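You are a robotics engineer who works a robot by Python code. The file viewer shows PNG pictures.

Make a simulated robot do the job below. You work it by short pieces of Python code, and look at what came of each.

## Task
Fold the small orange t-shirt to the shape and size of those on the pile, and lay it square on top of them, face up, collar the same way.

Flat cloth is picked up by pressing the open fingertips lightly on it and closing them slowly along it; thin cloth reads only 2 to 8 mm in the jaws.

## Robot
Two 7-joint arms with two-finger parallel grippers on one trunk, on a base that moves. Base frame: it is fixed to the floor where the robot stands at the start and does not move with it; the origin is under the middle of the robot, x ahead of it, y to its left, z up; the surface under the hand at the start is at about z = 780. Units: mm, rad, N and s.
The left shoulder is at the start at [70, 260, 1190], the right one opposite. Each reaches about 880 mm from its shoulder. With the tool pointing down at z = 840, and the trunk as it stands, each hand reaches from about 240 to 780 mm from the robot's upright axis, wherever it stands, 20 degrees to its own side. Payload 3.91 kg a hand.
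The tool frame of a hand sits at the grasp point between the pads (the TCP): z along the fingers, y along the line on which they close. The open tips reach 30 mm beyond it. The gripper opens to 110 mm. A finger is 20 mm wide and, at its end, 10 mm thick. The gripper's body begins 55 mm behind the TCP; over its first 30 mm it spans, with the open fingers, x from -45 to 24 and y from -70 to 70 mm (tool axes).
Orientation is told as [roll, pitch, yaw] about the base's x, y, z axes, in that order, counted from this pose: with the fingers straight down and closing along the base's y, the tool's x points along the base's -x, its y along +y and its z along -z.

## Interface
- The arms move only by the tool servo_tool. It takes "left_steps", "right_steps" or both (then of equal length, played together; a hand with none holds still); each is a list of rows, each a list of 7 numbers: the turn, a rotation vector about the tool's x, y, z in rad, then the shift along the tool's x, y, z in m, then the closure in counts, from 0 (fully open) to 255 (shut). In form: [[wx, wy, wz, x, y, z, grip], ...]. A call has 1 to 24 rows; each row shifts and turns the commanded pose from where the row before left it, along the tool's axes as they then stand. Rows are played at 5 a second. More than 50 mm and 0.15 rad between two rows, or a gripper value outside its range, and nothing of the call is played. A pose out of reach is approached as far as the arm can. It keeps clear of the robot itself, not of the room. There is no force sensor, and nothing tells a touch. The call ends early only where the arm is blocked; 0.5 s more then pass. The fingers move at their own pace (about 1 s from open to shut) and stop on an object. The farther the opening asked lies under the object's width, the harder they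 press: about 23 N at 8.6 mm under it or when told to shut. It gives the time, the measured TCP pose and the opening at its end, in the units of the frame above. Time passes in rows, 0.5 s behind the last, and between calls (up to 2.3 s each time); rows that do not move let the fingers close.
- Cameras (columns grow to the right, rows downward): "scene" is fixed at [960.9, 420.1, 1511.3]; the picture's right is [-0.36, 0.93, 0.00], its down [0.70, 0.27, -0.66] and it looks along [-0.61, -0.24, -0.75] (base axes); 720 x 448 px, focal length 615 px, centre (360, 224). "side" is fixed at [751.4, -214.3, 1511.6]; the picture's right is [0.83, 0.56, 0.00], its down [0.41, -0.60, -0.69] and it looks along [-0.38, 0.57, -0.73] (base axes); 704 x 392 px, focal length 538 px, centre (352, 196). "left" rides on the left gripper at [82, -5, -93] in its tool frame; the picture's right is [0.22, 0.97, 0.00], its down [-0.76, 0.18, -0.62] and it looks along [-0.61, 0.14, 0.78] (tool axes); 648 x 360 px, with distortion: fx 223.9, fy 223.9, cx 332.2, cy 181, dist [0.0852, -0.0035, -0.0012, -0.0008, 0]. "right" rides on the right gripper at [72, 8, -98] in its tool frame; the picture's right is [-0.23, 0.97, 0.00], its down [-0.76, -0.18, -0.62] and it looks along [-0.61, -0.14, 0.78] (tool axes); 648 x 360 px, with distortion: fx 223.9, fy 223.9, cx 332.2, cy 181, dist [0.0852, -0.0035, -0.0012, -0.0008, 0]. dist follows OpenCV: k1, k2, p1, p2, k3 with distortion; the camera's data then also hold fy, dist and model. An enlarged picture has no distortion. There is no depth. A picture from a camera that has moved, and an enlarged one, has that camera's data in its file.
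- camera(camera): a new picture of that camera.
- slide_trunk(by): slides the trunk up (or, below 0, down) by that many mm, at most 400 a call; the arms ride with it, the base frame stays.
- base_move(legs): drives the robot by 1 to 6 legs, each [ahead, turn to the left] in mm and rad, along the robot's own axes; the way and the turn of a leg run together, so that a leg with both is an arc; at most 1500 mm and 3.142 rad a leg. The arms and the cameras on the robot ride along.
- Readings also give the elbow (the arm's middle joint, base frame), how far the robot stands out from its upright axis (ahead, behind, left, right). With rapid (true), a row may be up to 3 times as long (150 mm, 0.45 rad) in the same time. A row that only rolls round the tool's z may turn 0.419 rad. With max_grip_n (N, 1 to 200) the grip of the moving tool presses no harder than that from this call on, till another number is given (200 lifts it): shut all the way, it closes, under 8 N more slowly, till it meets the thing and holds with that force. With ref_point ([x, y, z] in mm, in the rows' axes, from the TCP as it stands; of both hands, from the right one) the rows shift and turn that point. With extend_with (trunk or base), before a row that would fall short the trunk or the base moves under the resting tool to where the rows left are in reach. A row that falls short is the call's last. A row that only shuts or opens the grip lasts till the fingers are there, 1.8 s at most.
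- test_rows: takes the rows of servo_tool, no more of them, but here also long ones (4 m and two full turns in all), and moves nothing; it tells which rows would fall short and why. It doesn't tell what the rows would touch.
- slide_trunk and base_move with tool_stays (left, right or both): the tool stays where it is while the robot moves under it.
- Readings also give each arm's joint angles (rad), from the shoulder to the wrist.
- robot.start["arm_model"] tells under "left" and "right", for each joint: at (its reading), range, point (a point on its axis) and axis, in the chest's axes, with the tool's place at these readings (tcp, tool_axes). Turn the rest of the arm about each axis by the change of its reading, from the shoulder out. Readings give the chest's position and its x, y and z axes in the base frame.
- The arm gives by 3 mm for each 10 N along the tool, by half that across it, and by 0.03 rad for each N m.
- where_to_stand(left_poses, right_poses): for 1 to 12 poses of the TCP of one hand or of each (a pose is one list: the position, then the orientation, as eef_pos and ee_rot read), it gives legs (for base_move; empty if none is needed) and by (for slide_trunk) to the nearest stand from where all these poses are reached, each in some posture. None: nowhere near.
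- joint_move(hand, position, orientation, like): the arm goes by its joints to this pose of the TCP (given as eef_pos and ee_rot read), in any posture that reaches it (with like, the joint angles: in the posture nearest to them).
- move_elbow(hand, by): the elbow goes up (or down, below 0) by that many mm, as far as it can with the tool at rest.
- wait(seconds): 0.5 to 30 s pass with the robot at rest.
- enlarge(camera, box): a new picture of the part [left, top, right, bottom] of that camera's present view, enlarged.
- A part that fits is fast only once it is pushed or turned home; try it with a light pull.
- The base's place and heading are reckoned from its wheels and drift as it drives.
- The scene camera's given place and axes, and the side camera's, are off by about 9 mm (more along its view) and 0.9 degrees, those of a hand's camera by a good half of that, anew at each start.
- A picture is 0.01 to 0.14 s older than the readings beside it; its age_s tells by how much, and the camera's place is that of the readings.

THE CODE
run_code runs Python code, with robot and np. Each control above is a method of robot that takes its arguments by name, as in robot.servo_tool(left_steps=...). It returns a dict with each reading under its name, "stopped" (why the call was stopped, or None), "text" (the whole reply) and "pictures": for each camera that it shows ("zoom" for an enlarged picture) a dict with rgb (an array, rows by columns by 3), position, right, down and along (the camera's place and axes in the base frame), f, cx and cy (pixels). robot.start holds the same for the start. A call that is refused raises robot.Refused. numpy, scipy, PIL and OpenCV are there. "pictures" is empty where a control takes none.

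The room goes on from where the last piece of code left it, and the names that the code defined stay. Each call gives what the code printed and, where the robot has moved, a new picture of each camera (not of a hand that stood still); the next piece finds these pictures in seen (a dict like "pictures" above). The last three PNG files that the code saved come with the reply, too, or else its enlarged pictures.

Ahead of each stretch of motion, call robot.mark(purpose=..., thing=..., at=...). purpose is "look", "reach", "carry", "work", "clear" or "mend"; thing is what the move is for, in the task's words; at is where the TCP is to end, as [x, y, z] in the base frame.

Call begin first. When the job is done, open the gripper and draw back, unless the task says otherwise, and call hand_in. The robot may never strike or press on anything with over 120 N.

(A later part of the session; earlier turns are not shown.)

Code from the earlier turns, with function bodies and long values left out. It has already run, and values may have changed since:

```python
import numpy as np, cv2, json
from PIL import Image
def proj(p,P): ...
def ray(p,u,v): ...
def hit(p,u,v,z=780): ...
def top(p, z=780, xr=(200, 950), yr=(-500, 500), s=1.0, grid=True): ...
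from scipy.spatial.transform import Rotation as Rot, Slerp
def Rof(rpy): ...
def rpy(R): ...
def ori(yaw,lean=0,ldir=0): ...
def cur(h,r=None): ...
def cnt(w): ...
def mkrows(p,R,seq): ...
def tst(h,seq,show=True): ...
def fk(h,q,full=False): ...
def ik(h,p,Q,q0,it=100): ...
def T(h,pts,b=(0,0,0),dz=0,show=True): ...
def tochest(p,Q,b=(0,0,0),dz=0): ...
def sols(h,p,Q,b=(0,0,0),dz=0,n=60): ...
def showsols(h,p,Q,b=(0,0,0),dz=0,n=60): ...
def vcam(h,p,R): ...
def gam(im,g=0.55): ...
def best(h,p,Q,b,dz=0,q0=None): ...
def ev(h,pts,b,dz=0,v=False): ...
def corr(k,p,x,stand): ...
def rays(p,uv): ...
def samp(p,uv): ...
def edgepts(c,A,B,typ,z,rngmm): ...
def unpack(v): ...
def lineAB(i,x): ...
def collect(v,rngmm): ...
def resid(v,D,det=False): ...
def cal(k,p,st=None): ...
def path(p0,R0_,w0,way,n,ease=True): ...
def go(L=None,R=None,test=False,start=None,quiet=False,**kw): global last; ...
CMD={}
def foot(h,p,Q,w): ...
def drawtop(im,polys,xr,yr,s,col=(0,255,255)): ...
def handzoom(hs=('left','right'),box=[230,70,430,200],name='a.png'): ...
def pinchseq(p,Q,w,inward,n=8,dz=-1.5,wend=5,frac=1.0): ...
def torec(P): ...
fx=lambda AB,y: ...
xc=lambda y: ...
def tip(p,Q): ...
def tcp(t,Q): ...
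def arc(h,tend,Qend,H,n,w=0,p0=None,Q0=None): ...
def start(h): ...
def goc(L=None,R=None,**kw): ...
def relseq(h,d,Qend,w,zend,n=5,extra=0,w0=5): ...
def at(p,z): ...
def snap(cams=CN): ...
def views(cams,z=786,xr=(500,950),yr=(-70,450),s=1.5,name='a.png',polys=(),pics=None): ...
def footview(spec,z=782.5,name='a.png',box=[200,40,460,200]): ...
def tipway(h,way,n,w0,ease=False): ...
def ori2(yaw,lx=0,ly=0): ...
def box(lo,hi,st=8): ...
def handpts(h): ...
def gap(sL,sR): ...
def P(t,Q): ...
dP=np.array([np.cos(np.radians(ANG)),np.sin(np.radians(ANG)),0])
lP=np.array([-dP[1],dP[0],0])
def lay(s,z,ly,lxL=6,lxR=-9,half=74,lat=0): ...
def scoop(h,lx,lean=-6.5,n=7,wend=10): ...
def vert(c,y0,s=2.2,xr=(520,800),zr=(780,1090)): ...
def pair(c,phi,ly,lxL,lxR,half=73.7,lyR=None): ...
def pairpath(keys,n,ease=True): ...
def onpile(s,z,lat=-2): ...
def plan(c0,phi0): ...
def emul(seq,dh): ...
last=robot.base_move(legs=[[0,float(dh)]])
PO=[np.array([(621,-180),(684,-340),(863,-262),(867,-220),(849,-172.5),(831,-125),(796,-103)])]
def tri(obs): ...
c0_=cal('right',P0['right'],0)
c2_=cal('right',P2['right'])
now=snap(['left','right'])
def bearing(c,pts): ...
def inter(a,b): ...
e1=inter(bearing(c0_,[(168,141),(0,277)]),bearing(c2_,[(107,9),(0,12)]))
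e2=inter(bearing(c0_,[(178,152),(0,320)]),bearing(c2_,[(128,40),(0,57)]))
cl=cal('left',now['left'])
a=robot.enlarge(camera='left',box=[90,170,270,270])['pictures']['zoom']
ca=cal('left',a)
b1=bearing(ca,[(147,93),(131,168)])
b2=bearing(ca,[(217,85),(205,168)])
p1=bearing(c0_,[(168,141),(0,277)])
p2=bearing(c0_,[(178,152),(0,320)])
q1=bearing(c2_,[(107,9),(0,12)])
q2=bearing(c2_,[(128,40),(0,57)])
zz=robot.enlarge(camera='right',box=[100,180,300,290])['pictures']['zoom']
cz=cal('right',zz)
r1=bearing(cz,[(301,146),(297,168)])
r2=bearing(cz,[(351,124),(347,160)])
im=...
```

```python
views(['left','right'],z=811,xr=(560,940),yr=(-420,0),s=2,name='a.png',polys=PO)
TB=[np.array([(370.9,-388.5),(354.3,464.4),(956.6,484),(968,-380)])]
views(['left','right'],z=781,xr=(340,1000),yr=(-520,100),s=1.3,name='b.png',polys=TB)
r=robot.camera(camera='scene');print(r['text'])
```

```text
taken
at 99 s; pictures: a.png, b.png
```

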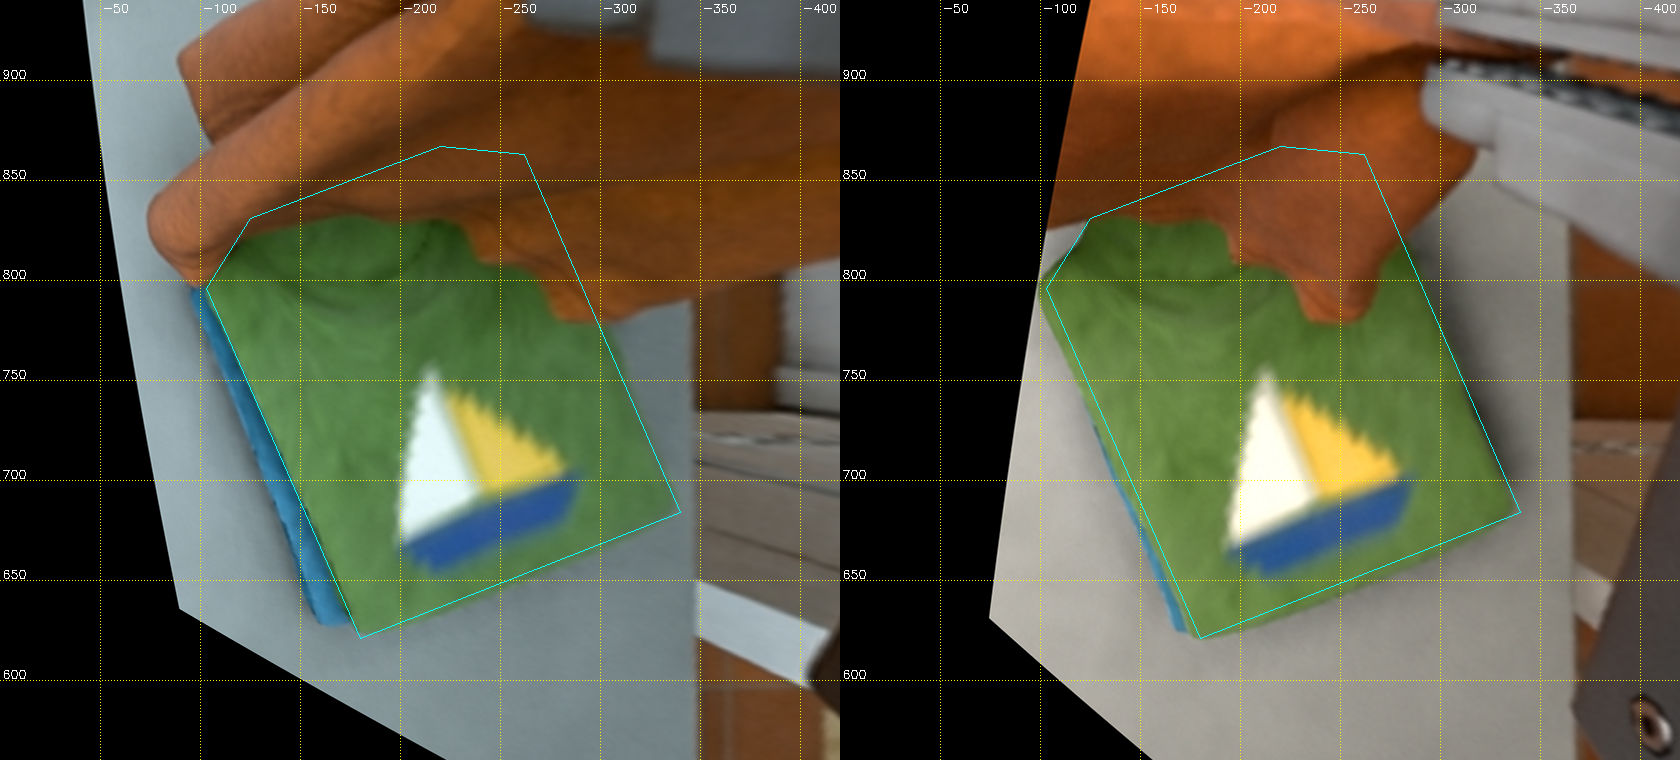

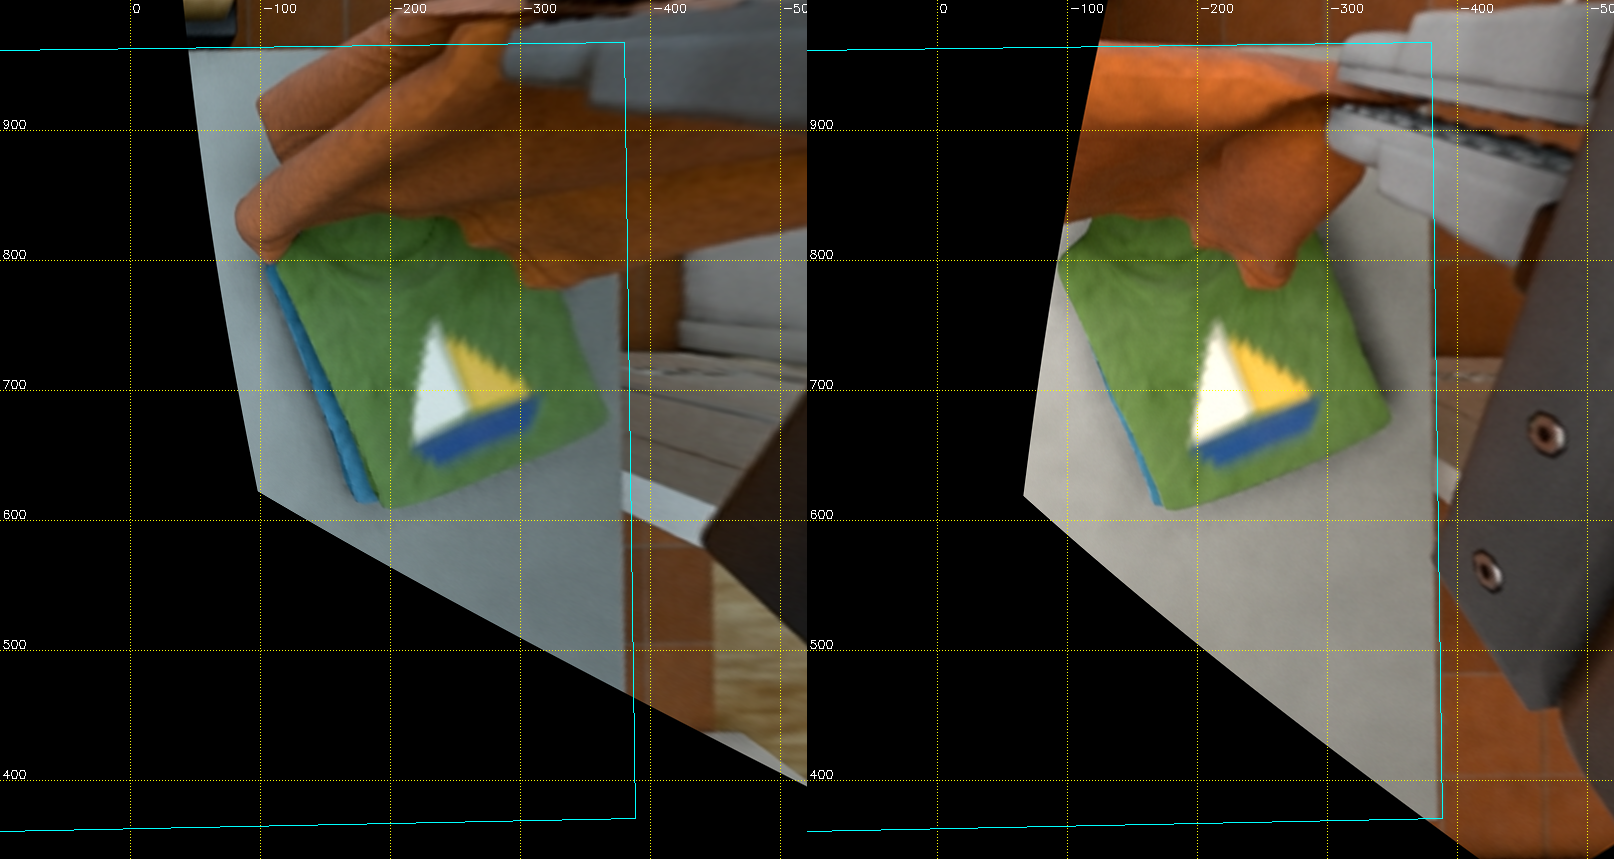

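```python
DOOR=np.array([[x,y] for x in np.linspace(584,624,9) for y in np.linspace(-425,-600,30)])
def doorclear(q,b,dz):
    Rb=Rot.from_euler('z',np.radians(b[2])).as_matrix()
    P_,R_,pts,_=fk('right',q,True);W_=np.vstack([pts,P_])@Rb.T+[b[0],b[1],1190+dz];out=[]
    for (i,j,r) in((1,3,60),(3,3,75),(3,4,55),(4,5,65),(5,6,55)):
        S_=np.linspace(W_[i],W_[j],12)[:,:2];out.append(np.min(np.linalg.norm(S_[:,None]-DOOR[None],axis=2))-r)
    return np.round(out),W_[3].round()
print('now',doorclear(last['right_joint angles'],(214.4,4,-18.9),82))
def swivels(p,Q,b,dz):
    pc,Qc=tochest(p,Q,b,dz);res=[]
    q,m=best('right',p,Q,b,dz)
    if q is None:return None
    res=[(doorclear(q,b,dz)[0].min(),q[2])]
    for sg in(1,-1):
        qq=q.copy()
        for it in range(8):
            P_,R_,pts,ax=fk('right',qq,True);J=np.vstack([np.cross(ax,P_-pts).T/300,ax.T]);nn=np.linalg.svd(J)[2][-1]
            qq,ok=ik('right',pc,Qc,qq+nn*np.sign(nn[2])*sg*0.15,20)
            if not ok:break
            res.append((doorclear(qq,b,dz)[0].min(),qq[2]))
    return round(float(m),2),float(res[0][0]),float(min(r[0] for r in res))
for back in (70,100,130):
  b=(212.6-back*0.946,2.3+back*0.324,-18.9)
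  for dz in (82,0):
    print(back,dz)
    for s,z,ly in((258,1050,50),(258,1001,50),(258,1001,60),(212,988,40),(118,897,20),(58,850,12),(15,835,8),(15,835,20)):
        L_,R_=pair(onpile(s,z),112.6,ly,17,2)
        print('   ',s,z,ly,'L',ev('left',[L_[:2]],b,dz),'R (margin, clear, worst clear)',swivels(*R_[:2],b,dz))
```

```text
now (array([  8.,  -7.,   8., 114., 150.]), array([ 526., -389., 1412.]))
70 82
    258 1050 50 L [0.3] R (margin, clear, worst clear) (0.36, 29.0, 18.0)
    258 1001 50 L [0.3] R (margin, clear, worst clear) (0.34, 32.0, 22.0)
    258 1001 60 L [0.19] R (margin, clear, worst clear) (0.31, 14.0, 5.0)
    212 988 40 L [0.34] R (margin, clear, worst clear) (0.34, 24.0, 12.0)
    118 897 20 L [0.4] R (margin, clear, worst clear) (0.3, 26.0, 14.0)
    58 850 12 L [0.39] R (margin, clear, worst clear) (0.29, 19.0, 5.0)
    15 835 8 L [0.36] R (margin, clear, worst clear) (0.29, 11.0, -5.0)
    15 835 20 L [0.24] R (margin, clear, worst clear) (0.29, -6.0, -18.0)
70 0
    258 1050 50 L [0.3] R (margin, clear, worst clear) (0.4, 33.0, 19.0)
    258 1001 50 L [0.29] R (margin, clear, worst clear) (0.38, 29.0, 17.0)
    258 1001 60 L [0.21] R (margin, clear, worst clear) (0.36, 9.0, -3.0)
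    212 988 40 L [0.34] R (margin, clear, worst clear) (0.38, 26.0, 11.0)
    118 897 20 L [0.39] R (margin, clear, worst clear) (0.34, 26.0, 8.0)
    58 850 12 L [0.38] R (margin, clear, worst clear) (0.33, 16.0, -4.0)
    15 835 8 L [0.36] R (margin, clear, worst clear) (0.34, 9.0, -14.0)
    15 835 20 L [0.22] R (margin, clear, worst clear) (0.35, -4.0, -24.0)
100 82
    258 1050 50 L [0.33] R (margin, clear, worst clear) (0.34, 59.0, 56.0)
    258 1001 50 L [0.34] R (margin, clear, worst clear) (0.32, 64.0, 63.0)
    258 1001 60 L [0.26] R (margin, clear, worst clear) (0.31, 39.0, 34.0)
    212 988 40 L [0.36] R (margin, clear, worst clear) (0.31, 52.0, 47.0)
    118 897 20 L [0.4] R (margin, clear, worst clear) (0.25, 54.0, 49.0)
    58 850 12 L [0.38] R (margin, clear, worst clear) (0.24, 44.0, 36.0)
    15 835 8 L [0.36] R (margin, clear, worst clear) (0.24, 32.0, 21.0)
    15 835 20 L [0.26] R (margin, clear, worst clear) (0.26, 7.0, -4.0)
100 0
    258 1050 50 L [0.32] R (margin, clear, worst clear) (0.37, 61.0, 58.0)
    258 1001 50 L [0.31] R (margin, clear, worst clear) (0.35, 59.0, 55.0)
    258 1001 60 L [0.24] R (margin, clear, worst clear) (0.35, 33.0, 24.0)
    212 988 40 L [0.35] R (margin, clear, worst clear) (0.34, 52.0, 45.0)
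    118 897 20 L [0.39] R (margin, clear, worst clear) (0.29, 50.0, 41.0)
    58 850 12 L [0.38] R (margin, clear, worst clear) (0.27, 39.0, 26.0)
    15 835 8 L [0.35] R (margin, clear, worst clear) (0.28, 29.0, 12.0)
    15 835 20 L [0.24] R (margin, clear, worst clear) (0.31, 8.0, -11.0)
130 82
    258 1050 50 L [0.36] R (margin, clear, worst clear) None
    258 1001 50 L [0.38] R (margin, clear, worst clear) None
    258 1001 60 L [0.35] R (margin, clear, worst clear) (0.29, 67.0, 62.0)
    212 988 40 L [0.37] R (margin, clear, worst clear) (0.26, 87.0, 78.0)
    118 897 20 L [0.39] R (margin, clear, worst clear) (0.17, 82.0, 78.0)
    58 850 12 L [0.36] R (margin, clear, worst clear) (0.17, 59.0, 59.0)
    15 835 8 L [0.34] R (margin, clear, worst clear) (0.18, 38.0, 38.0)
    15 835 20 L [0.26] R (margin, clear, worst clear) (0.24, 14.0, 7.0)
130 0
    258 1050 50 L [0.34] R (margin, clear, worst clear) (0.12, 96.0, 94.0)
    258 1001 50 L [0.34] R (margin, clear, worst clear) None
    258 1001 60 L [0.28] R (margin, clear, worst clear) (0.34, 59.0, 57.0)
    212 988 40 L [0.35] R (margin, clear, worst clear) (0.29, 83.0, 77.0)
    118 897 20 L [0.38] R (margin, clear, worst clear) (0.22, 78.0, 76.0)
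    58 850 12 L [0.37] R (margin, clear, worst clear) (0.21, 59.0, 58.0)
    15 835 8 L [0.34] R (margin, clear, worst clear) (0.22, 38.0, 38.0)
    15 835 20 L [0.25] R (margin, clear, worst clear) (0.27, 14.0, 4.0)
at 99 s; pictures: none, as the robot has not moved
```

```python
robot.mark(purpose='mend',thing='right elbow away from the open door',at=[722,-197,1085])
last=robot.base_move(legs=[[-105,0]]);print(last['text'])
for h in('left','right'):CMD[h]=cur(h)
print(tip(*cur('left')),tip(*cur('right')),np.linalg.norm(tip(*cur('left'))-tip(*cur('right'))))
views(['left','right'],z=811,xr=(560,940),yr=(-420,0),s=2,name='a.png',polys=PO)
def doorpan(name='b.png'):
    ims=[]
    for k,c in snap(['left','right']).items():
        c=cal(k,c);ims.append(gam(top(c,700,(400,800),(-750,-350),1.5),0.7));print(k,c['position'].round())
    Image.fromarray(np.hstack(ims)).save(name)
doorpan()
```

```text
time_s: 100.5
left_eef_pos: [726.7, -46.6, 1086.7]
left_ee_rot: [0.408, -0.092, -1.672]
left_gripper_width: 4.0
left_joint angles: [1.906, 0.269, -1.908, 1.681, -1.232, -0.117, 1.653]
left_elbow: [623.0, 212.0, 1385.0]
right_eef_pos: [715.8, -200.2, 1086.8]
right_ee_rot: [0.426, 0.154, -1.564]
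right_gripper_width: 4.6
right_joint angles: [2.0, 0.098, -2.211, 1.457, -0.674, 0.18, -1.972]
right_elbow: [423.0, -359.0, 1413.0]
trunk travel left (down, up): [-782.0, 158.0]
robot x, y, heading: [111.3, 37.7, -0.338]
stands out: [680.0, 280.0, 400.0, 350.0]
chest position: [109.3, 37.9, 1271.7]
chest axes: [[0.9451, -0.3268, 0.0033], [0.3268, 0.9451, 0.0], [-0.0032, 0.0011, 1.0]]
[ 738.28672724  -50.31952686 1059.27897027] [ 728.16818245 -195.92536132 1059.80452766] 145.95793978801342
left [ 690.   43. 1161.]
right [ 686. -145. 1194.]
at 103 s; pictures: scene, right, left, side, a.png, b.png
```

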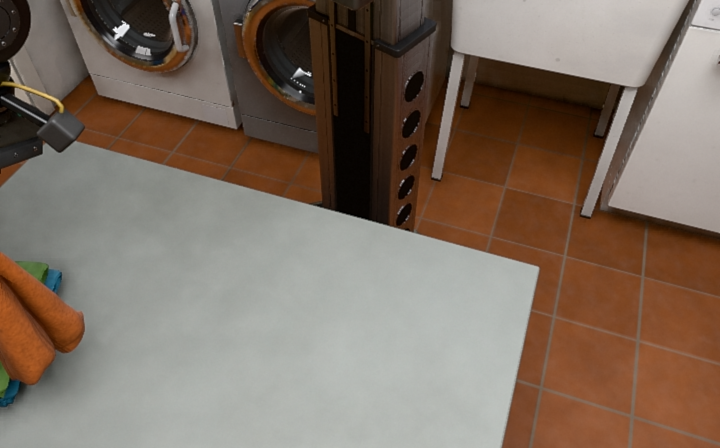

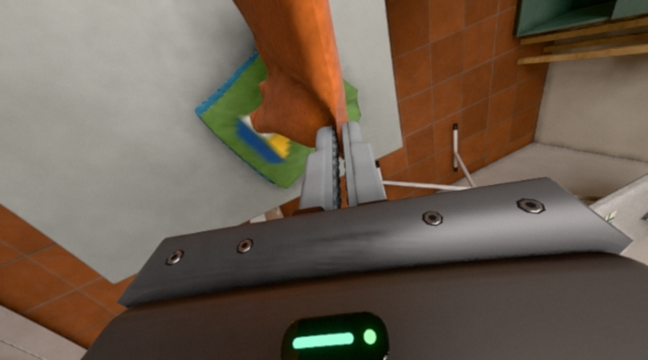

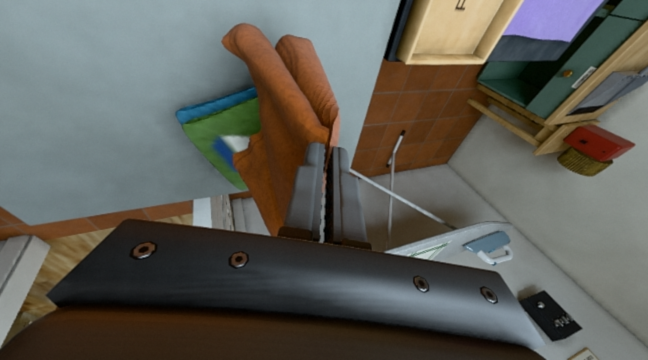

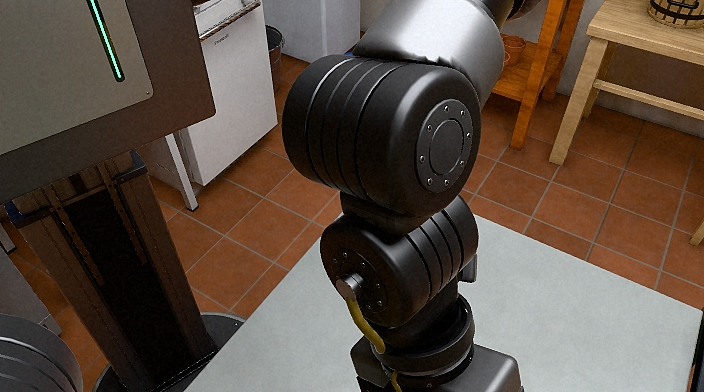

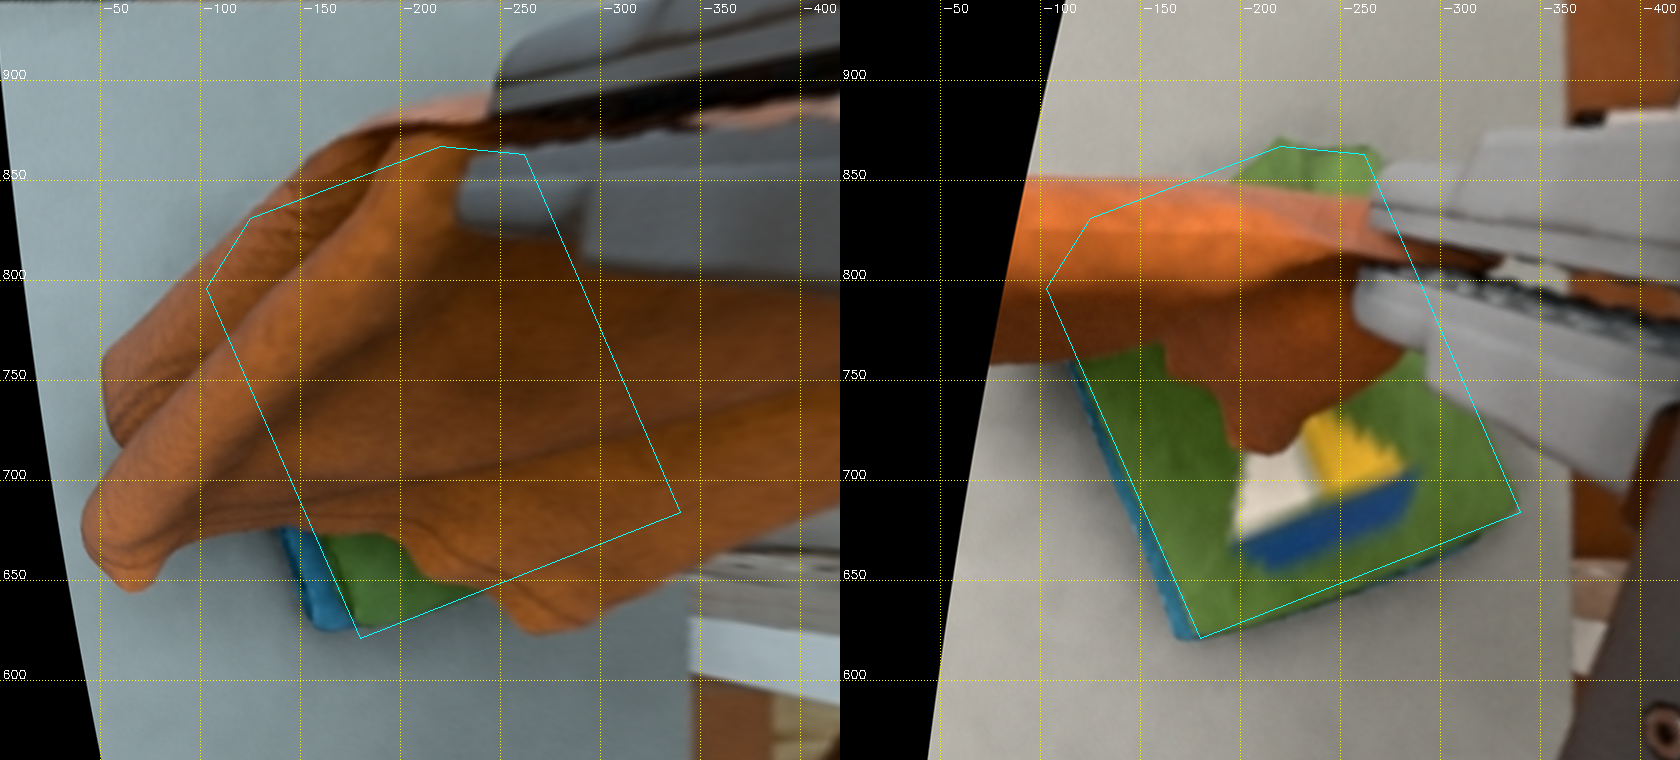

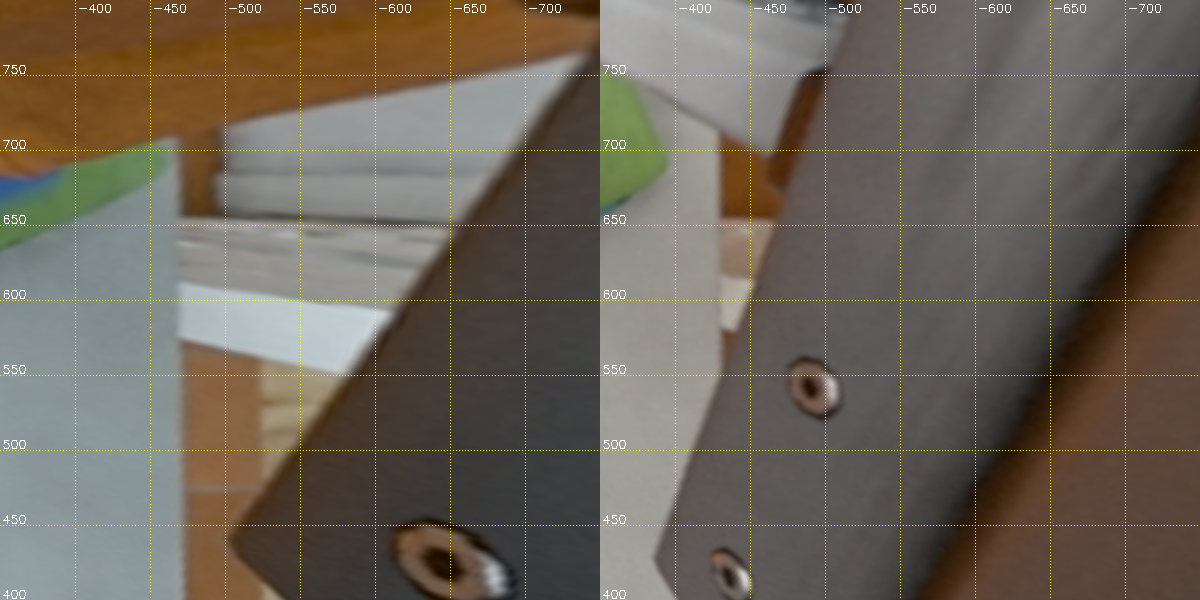

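```python
O=np.array([651,-260,0.])
def bnow_():x,y,h=last['robot x, y, heading'];return (x,y,np.degrees(h))
def pathclear(sR):
    q=np.array(last['right_joint angles']);out=[];dz=last['chest position'][2]-1190
    for p,Q,w in sR:
        q,ok=ik('right',*tochest(p,Q,bnow_(),dz),q);out.append(int(doorclear(q,bnow_(),dz)[0].min()) if ok else None)
    return out
tL=tip(*cur('left'));tR=tip(*cur('right'));c0=(tL+tR)/2;phi0=np.degrees(np.arctan2(*(tL-tR)[[1,0]]));print(c0,phi0)
A=pairpath([(0,[*c0,phi0,23.5,5,-9,24]),(0.75,[*onpile(256,1056),112.6,52,15,0,52]),(1,[*onpile(257,1003),112.6,53,15,0,53])],18)
print(gap(*A),pathclear(A[1]));r=goc(*A,test=True)
```

```text
[ 733.22745485 -123.12244409 1059.54174896] 86.02475162841037
[21. 22. 22. 23. 24. 26. 27. 28. 29. 30. 30. 30. 30. 30. 30. 30. 30. 30.] [95, 91, 86, 80, 75, 70, 65, 62, 61, 60, 61, 61, 60, 60, 60, 61, 63, 65]
left rows 18 max step 13.1 0.067
right rows 18 max step 19.9 0.067
every row is in reach
at 104 s; pictures: scene, side
```

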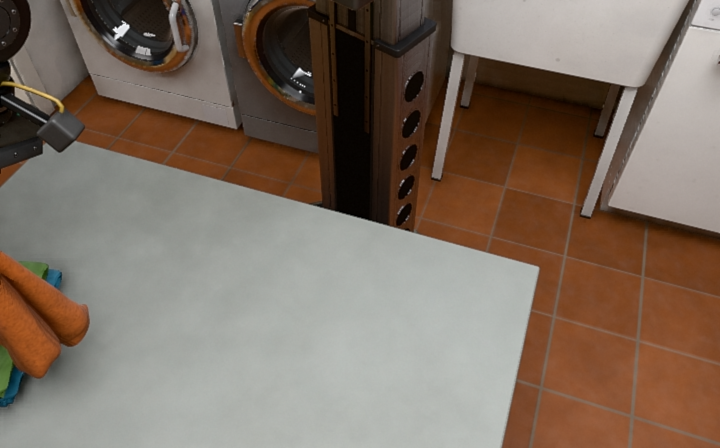

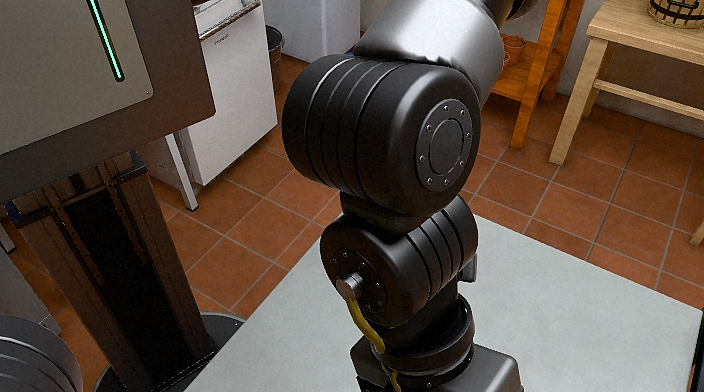

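```python
A=pairpath([(0,[*c0,phi0,23.5,5,-9,24]),(1,[*onpile(257,1050),112.6,52,15,0,52])],15)
robot.mark(purpose='carry',thing='folded orange t-shirt to the pile',at=A[0][-1][0].round().tolist())
goc(*A);print(doorclear(last['right_joint angles'],bnow_(),last['chest position'][2]-1190))
PO=[PO[0]+[2,0]]
views(['left','right'],z=825,xr=(640,1000),yr=(-400,20),s=2,name='a.png',polys=PO)
```

```text
t 107.1 stopped None
left at [ 839.8  -97.6 1065.6] err [ 3.2 -1.  -2.2] [-0.     0.006 -0.003] w 3.8 q [1.772, -0.038, -2.094, 1.208, -1.23, -0.553, 1.883] chest z 1271.9
right at [ 898.8 -240.8 1065. ] err [ 3.3 -0.6 -3.5] [ 0. -0.  0.] w 4.4 q [1.628, -0.047, -2.29, 0.595, -0.171, 0.349, -2.62] chest z 1271.9
(array([103.,  88.,  60.,  72., 127.]), array([ 461., -318., 1273.]))
at 108 s; pictures: scene, right, left, side, a.png
```

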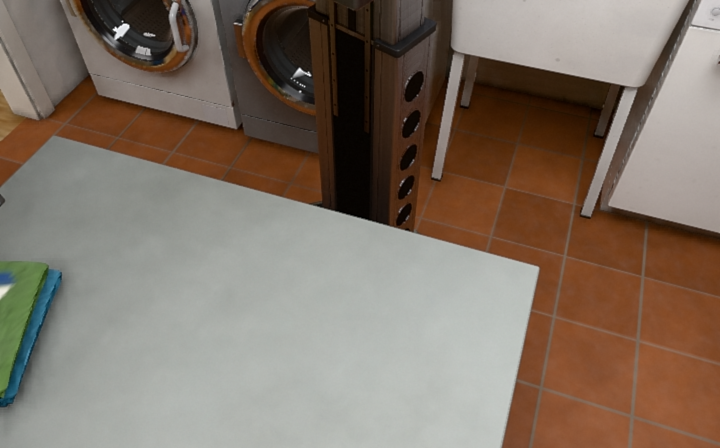

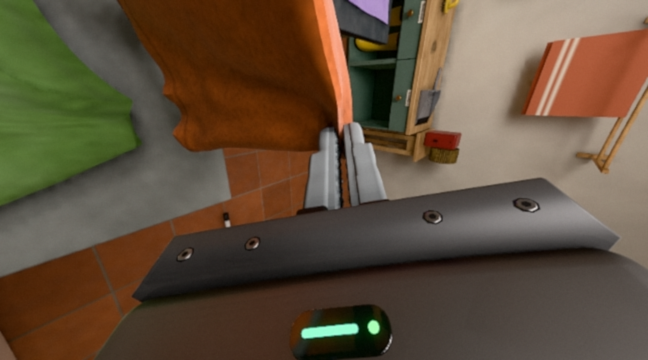

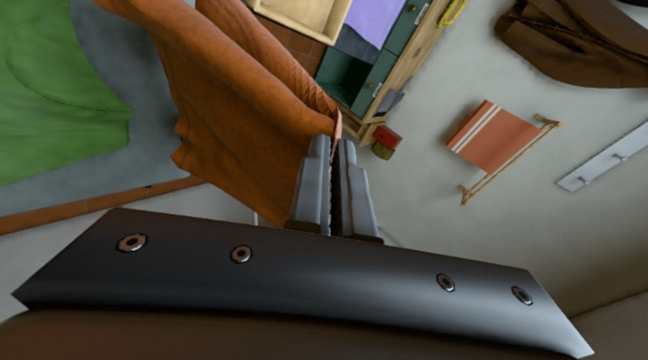

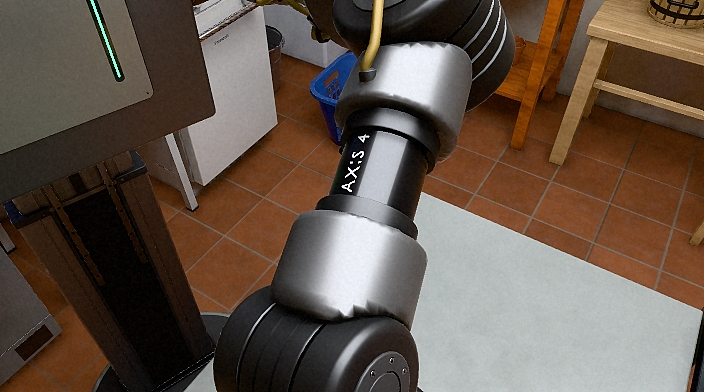

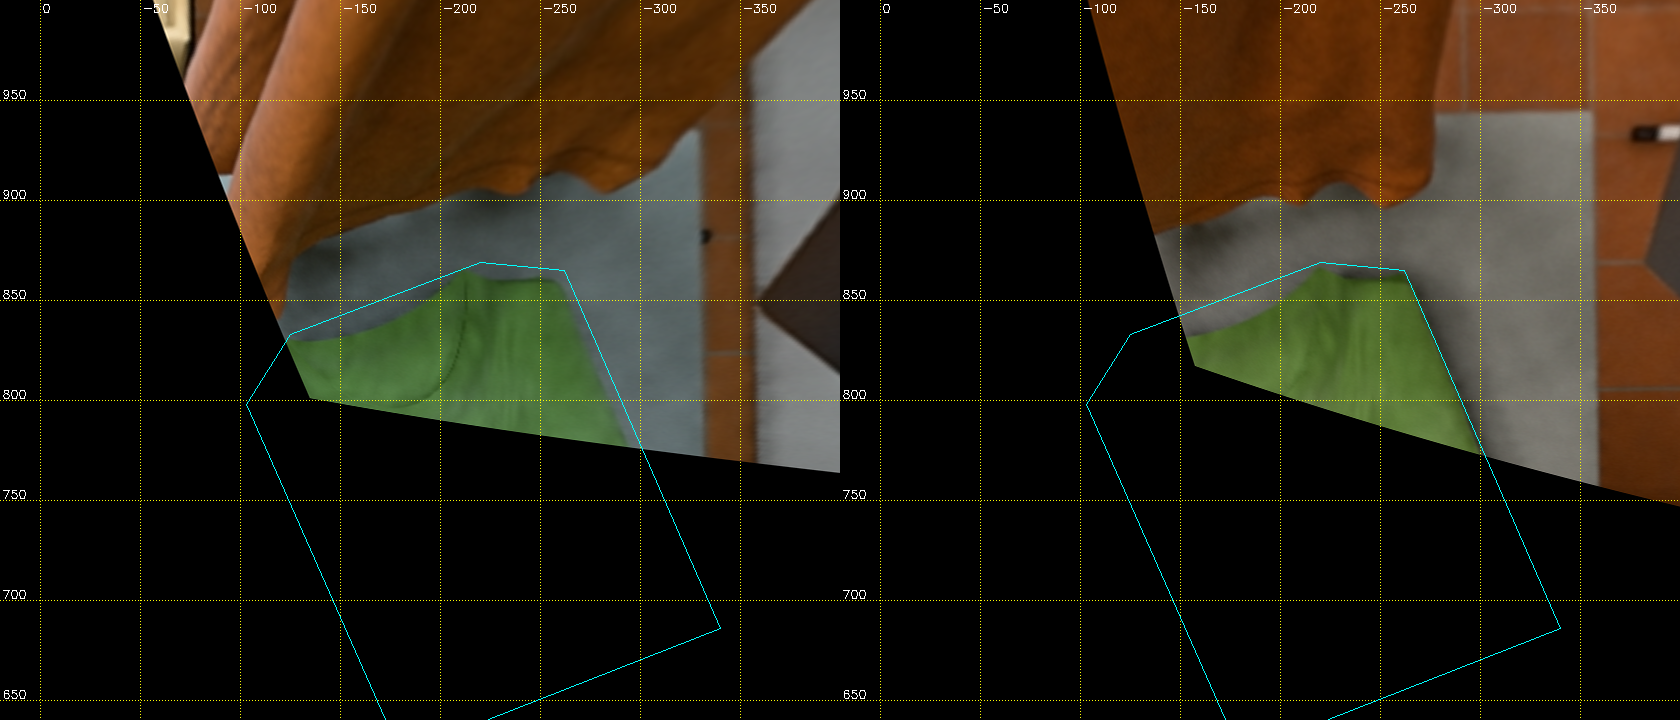

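```python
B=pairpath([(0,[*onpile(257,1050),112.6,52,15,0,52]),(0.2,[*onpile(252,1000),112.6,52,15,0,52]),(0.36,[*onpile(207,973),112.6,42,15,0,41]),(0.66,[*onpile(120,895),112.6,30,15,1,19]),(0.87,[*onpile(62,854),112.6,24,15,1,9]),(1,[*onpile(32,842),112.6,22,15,1,6])],24)
pc=pathclear(B[1]);print(gap(*B),pc);r=goc(*B,test=True)
if 'every row' in r['text'] and None not in pc and min(pc)>30:
    robot.mark(purpose='carry',thing='lay the folded orange t-shirt on the pile',at=B[0][-1][0].round().tolist())
    goc(*B);print(doorclear(last['right_joint angles'],bnow_(),last['chest position'][2]-1190))
    views(['left','right','scene'],z=828,xr=(580,940),yr=(-400,-50),s=1.8,name='a.png',polys=PO)
```

```text
[30. 30. 30. 30. 30. 30. 30. 30. 30. 29. 29. 28. 27. 27. 26. 26. 26. 26.
 27. 27. 27. 27. 28. 28.] [62, 63, 63, 63, 62, 61, 58, 54, 53, 54, 56, 59, 63, 67, 69, 70, 71, 71, 70, 68, 65, 62, 58, 55]
left rows 24 max step 19.4 0.065
right rows 24 max step 18.4 0.073
every row is in reach
t 113.1 stopped None
left at [ 643.5 -179.1  867.4] err [ 3.5 -0.6 -1.5] [ 0.005 -0.004 -0.003] w 3.6 q [1.424, -0.169, -1.976, 1.248, -1.159, -0.483, 2.112] chest z 1272.5
right at [ 709.2 -319.4  870. ] err [ 2.7 -1.1 -1.8] [ 0.003  0.001 -0.002] w 4.2 q [1.566, -0.01, -2.477, 0.843, -0.7, 0.494, -2.733] chest z 1272.5
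(array([97., 82., 55., 51., 61.]), array([ 455., -335., 1246.]))
at 113 s; pictures: scene, right, left, side, a.png
```

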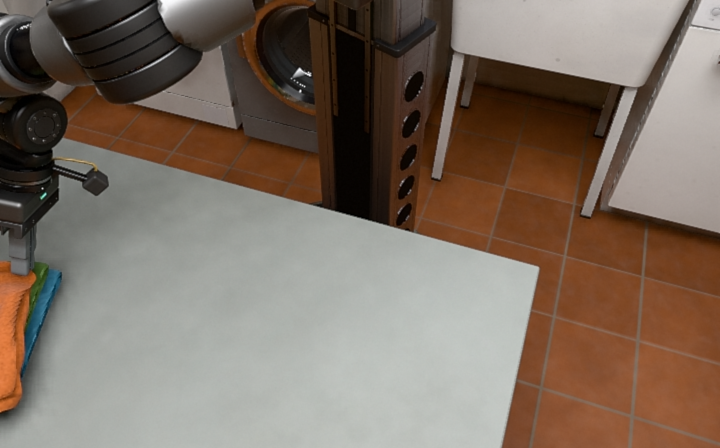

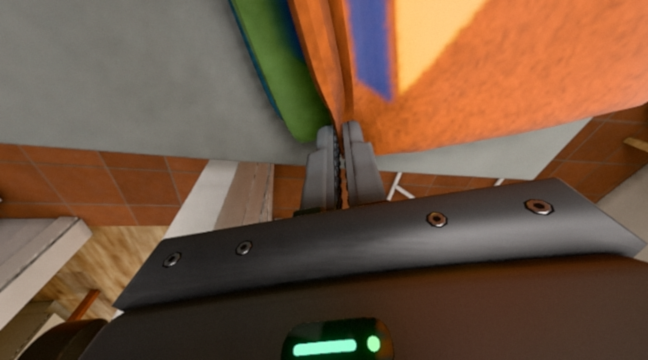

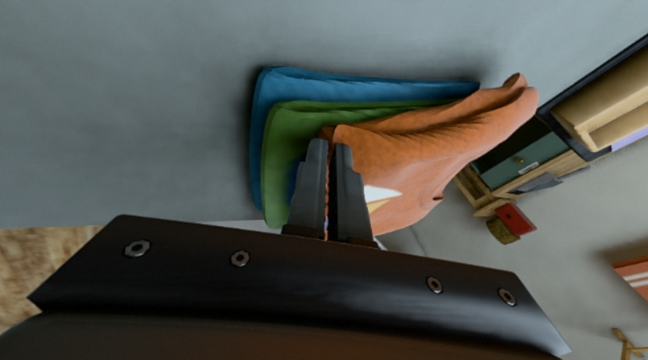

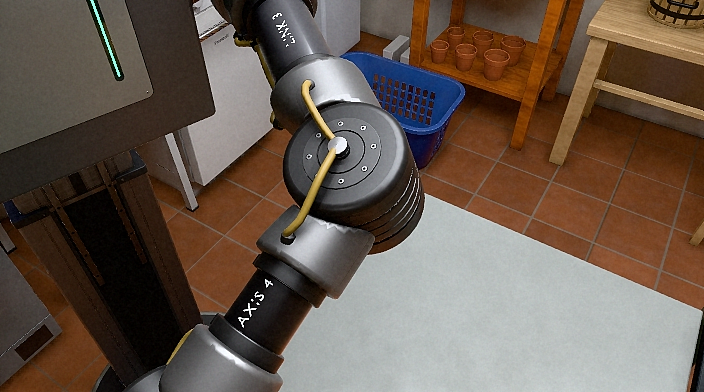

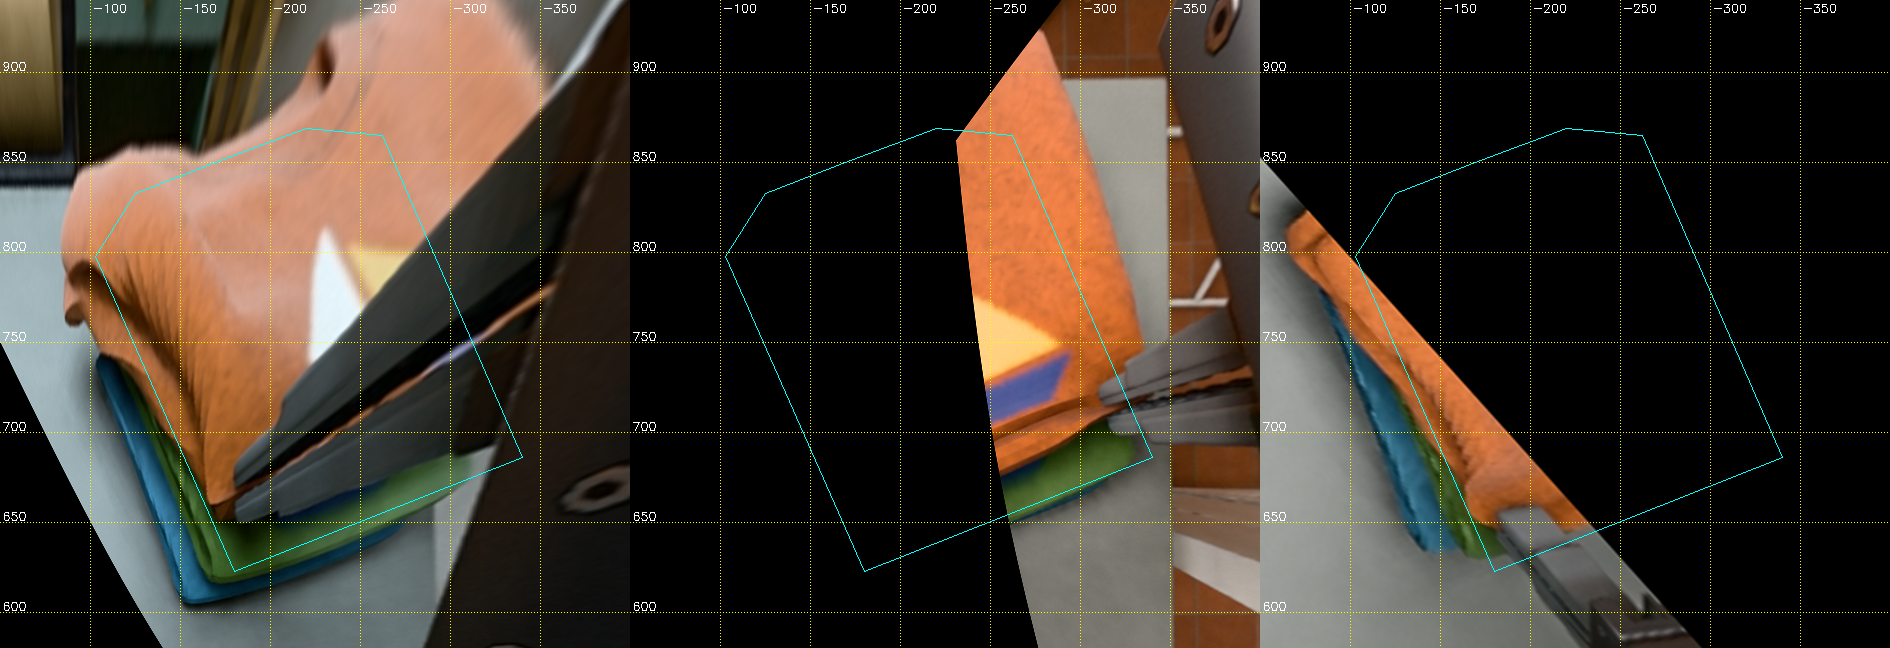

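```python
zl=robot.enlarge(camera='left',box=[230,40,560,250])['pictures']['zoom'];zsn=robot.enlarge(camera='scene',box=[0,250,130,430])['pictures']['zoom'];zr=robot.enlarge(camera='right',box=[220,0,648,190])['pictures']['zoom']
for z,nm in((zl,'a'),(zsn,'b'),(zr,'c')):Image.fromarray(gam(z['rgb'],0.8)).resize((z['rgb'].shape[1]*2,z['rgb'].shape[0]*2),Image.BICUBIC).save(nm+'.png')
for h in('left','right'):t=tip(*cur(h))-O;print(h,(t@dP).round(1),(t@lP).round(1),t[2].round(1))
```

```text
left 35.1 69.8 840.6
right 34.0 -77.6 840.2
at 113 s; pictures: a.png, b.png, c.png
```

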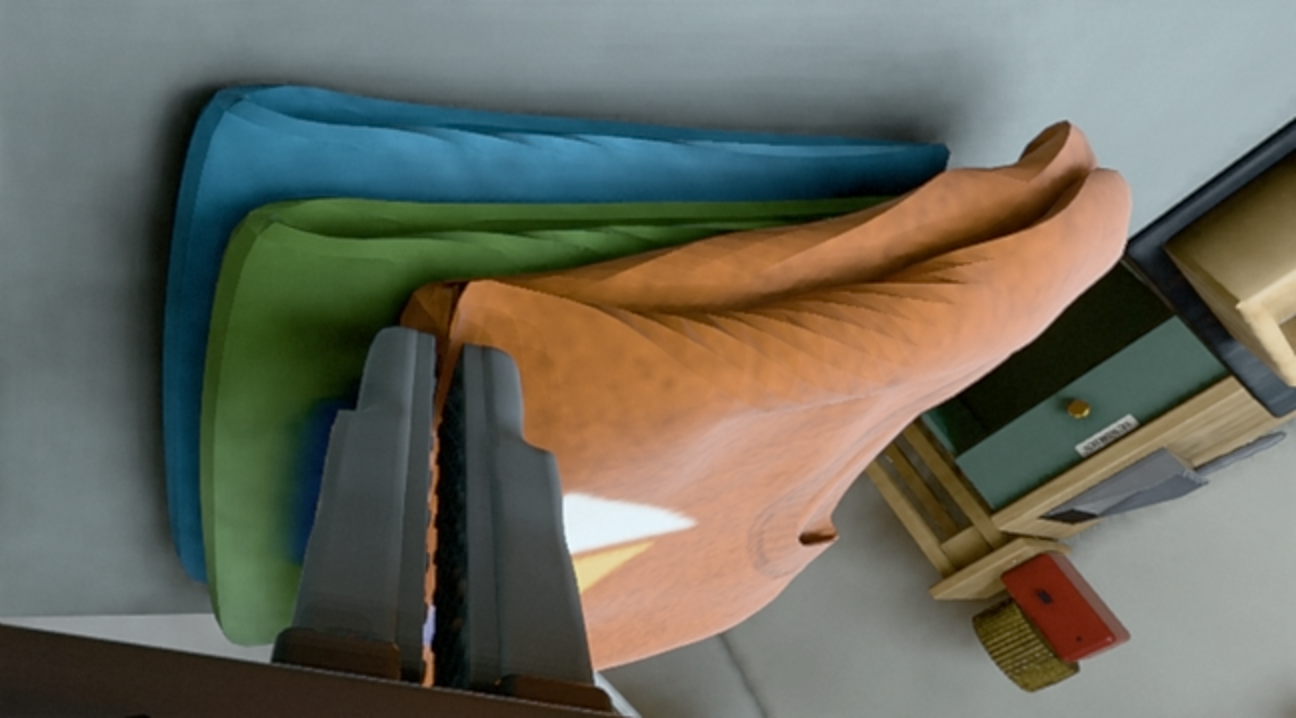

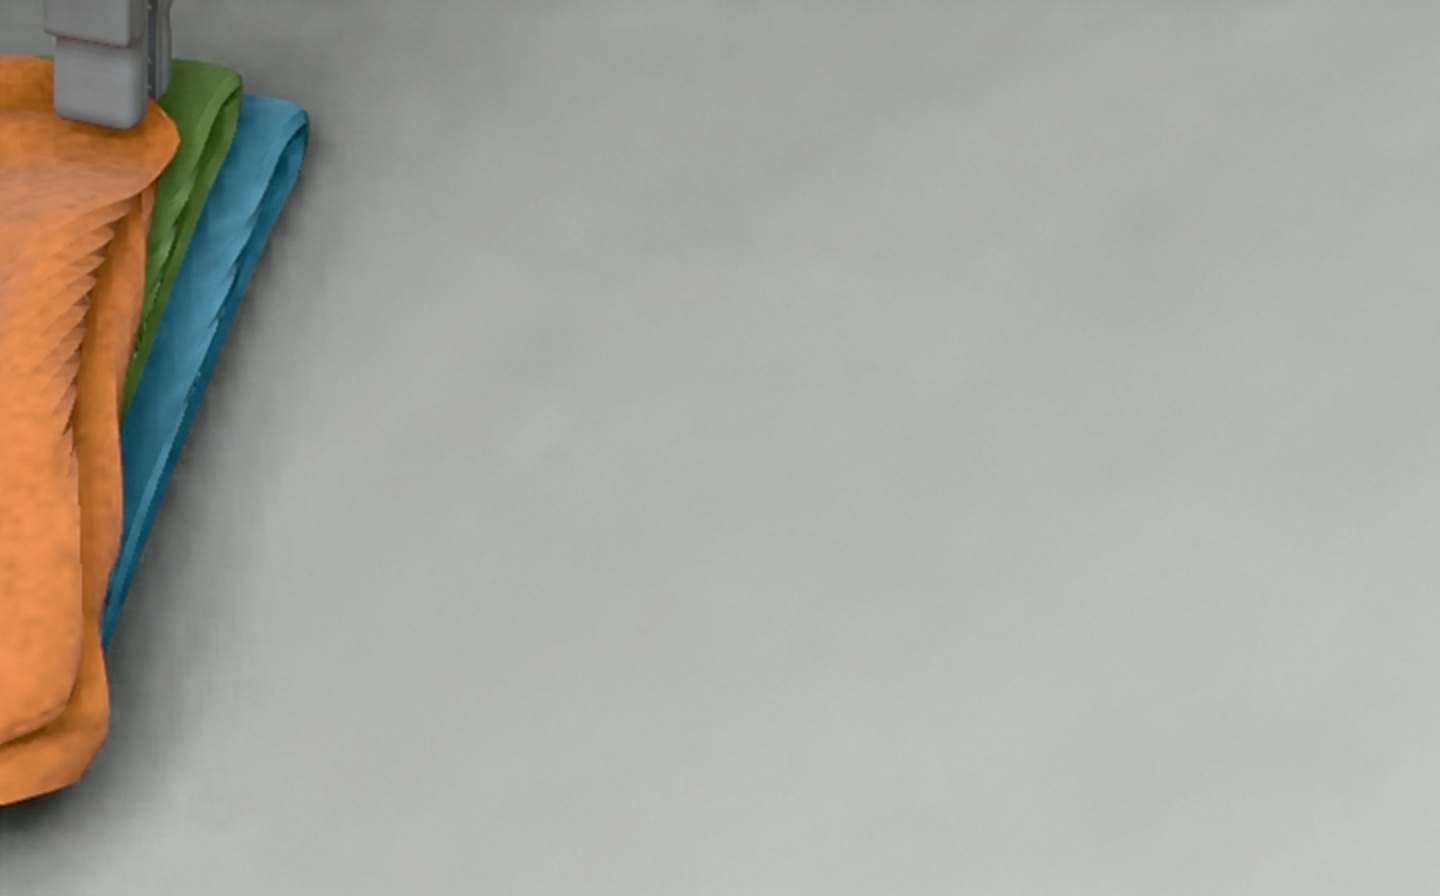

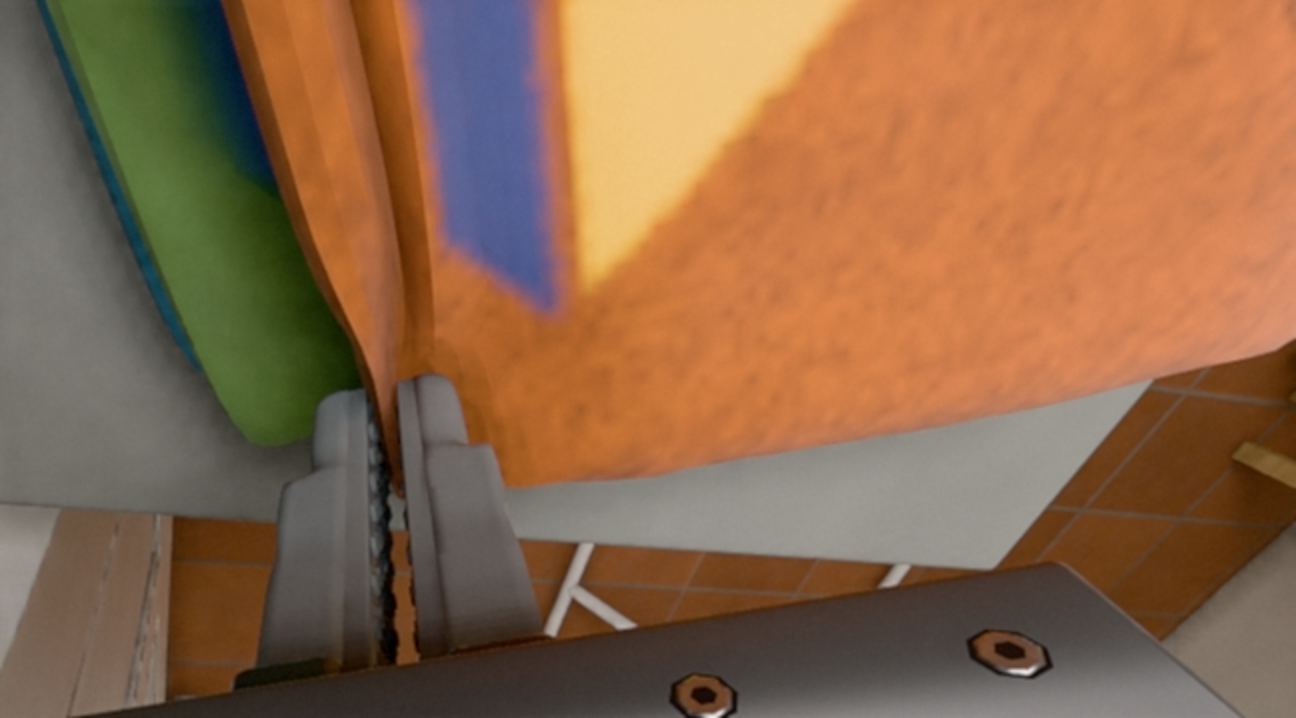

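```python
cl=cal('left',zl);cs=cal('scene',zsn);cr=cal('right',zr)
def sl(p):t=np.array(p)-O;return (round(float(t@dP),1),round(float(t@lP),1),float(p[2]))
for nm,a_,b_ in(('top shoulder',(1112,172),(62,715)),('hem corner',(1068,124),(85,775)),('fold corner',(470,284),(178,140)),('green corner',(255,212),(238,78)),('blue corner',(218,92),(306,115))):
    p,e=tri([(cl,a_[0]/2,a_[1]/2),(cs,b_[0]/2,b_[1]/2)]);print(nm,p,sl(p),e)
for z in(828,836):print(z,'sail top',sl(hit(cl,695/2,523/2,z)),'hull',sl(hit(cr,556/2,315/2,z)),'right edge',sl(hit(cr,520/2,488/2,z)),sl(hit(cr,900/2,428/2,z)),sl(hit(cr,1290/2,345/2,z)))
print('pile',[sl([*p,811]) for p in PO[0]])
```

```text
top shoulder [800. -83. 825.] (205.6, 106.1, 825.0) [np.float64(5.0), np.float64(4.8)]
hem corner [806. -81. 805.] (211.9, 105.7, 805.0) [np.float64(3.6), np.float64(3.6)]
fold corner [ 657. -164.  832.] (42.4, 86.3, 832.0) [np.float64(2.7), np.float64(1.9)]
green corner [ 625. -177.  813.] (7.9, 86.6, 813.0) [np.float64(1.4), np.float64(0.9)]
blue corner [ 619. -169.  792.] (5.4, 96.3, 792.0) [np.float64(0.3), np.float64(0.2)]
828 sail top (162.2, -34.5, 828.0) hull (73.1, -67.9, 828.0) right edge (62.1, -107.5, 828.0) (154.0, -117.7, 828.0) (246.5, -121.8, 828.0)
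836 sail top (148.2, -18.1, 836.0) hull (70.8, -64.4, 836.0) right edge (60.4, -101.8, 836.0) (147.2, -111.4, 836.0) (234.6, -115.3, 836.0)
pile [(4.9, 84.6, 811.0), (1.6, -87.3, 811.0), (196.8, -84.1, 811.0), (216.6, -46.8, 811.0), (218.3, 3.9, 811.0), (219.9, 54.7, 811.0), (196.0, 88.5, 811.0)]
at 113 s; pictures: none, as the robot has not moved
```

```python
C=pairpath([(0,[*onpile(32,842),112.6,22,15,1,6]),(1,[*onpile(10.5,834),112.6,22,14,1,4])],5)
pc=pathclear(C[1]);print(gap(*C),pc);r=goc(*C,test=True)
if 'every row' in r['text'] and None not in pc and min(pc)>30:
    robot.mark(purpose='carry',thing='lay the folded orange t-shirt on the pile',at=C[0][-1][0].round().tolist())
    goc(*C);print(doorclear(last['right_joint angles'],bnow_(),last['chest position'][2]-1190))
zl=robot.enlarge(camera='left',box=[230,40,560,250])['pictures']['zoom'];zsn=robot.enlarge(camera='scene',box=[0,240,130,420])['pictures']['zoom'];zr=robot.enlarge(camera='right',box=[220,0,648,190])['pictures']['zoom']
for z,nm in((zl,'a'),(zsn,'b'),(zr,'c')):Image.fromarray(gam(z['rgb'],0.8)).resize((z['rgb'].shape[1]*2,z['rgb'].shape[0]*2),Image.BICUBIC).save(nm+'.png')
for h in('left','right'):print(h,sl(tip(*cur(h))))
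```

```text
[28. 28. 28. 28. 28.] [53, 51, 48, 46, 44]
left rows 5 max step 5.5 0.004
right rows 5 max step 5.2 0.008
every row is in reach
t 114.7 stopped None
left at [ 624.1 -187.1  860.4] err [ 3.8  0.2 -0.6] [ 0.    -0.003  0.001] w 4.2 q [1.4, -0.213, -1.97, 1.225, -1.194, -0.492, 2.15] chest z 1272.6
right at [ 691.4 -326.7  863.8] err [ 3.7 -0.5 -0.1] [ 0.005  0.004 -0.   ] w 4.2 q [1.574, 0.017, -2.478, 0.908, -0.716, 0.473, -2.73] chest z 1272.6
(array([94., 79., 48., 41., 51.]), array([ 453., -345., 1250.]))
left (14.2, 70.4, 833.4543268304765)
right (13.7, -77.4, 833.8711440644769)
at 115 s; pictures: scene, right, left, side, a.png, b.png, c.png
```

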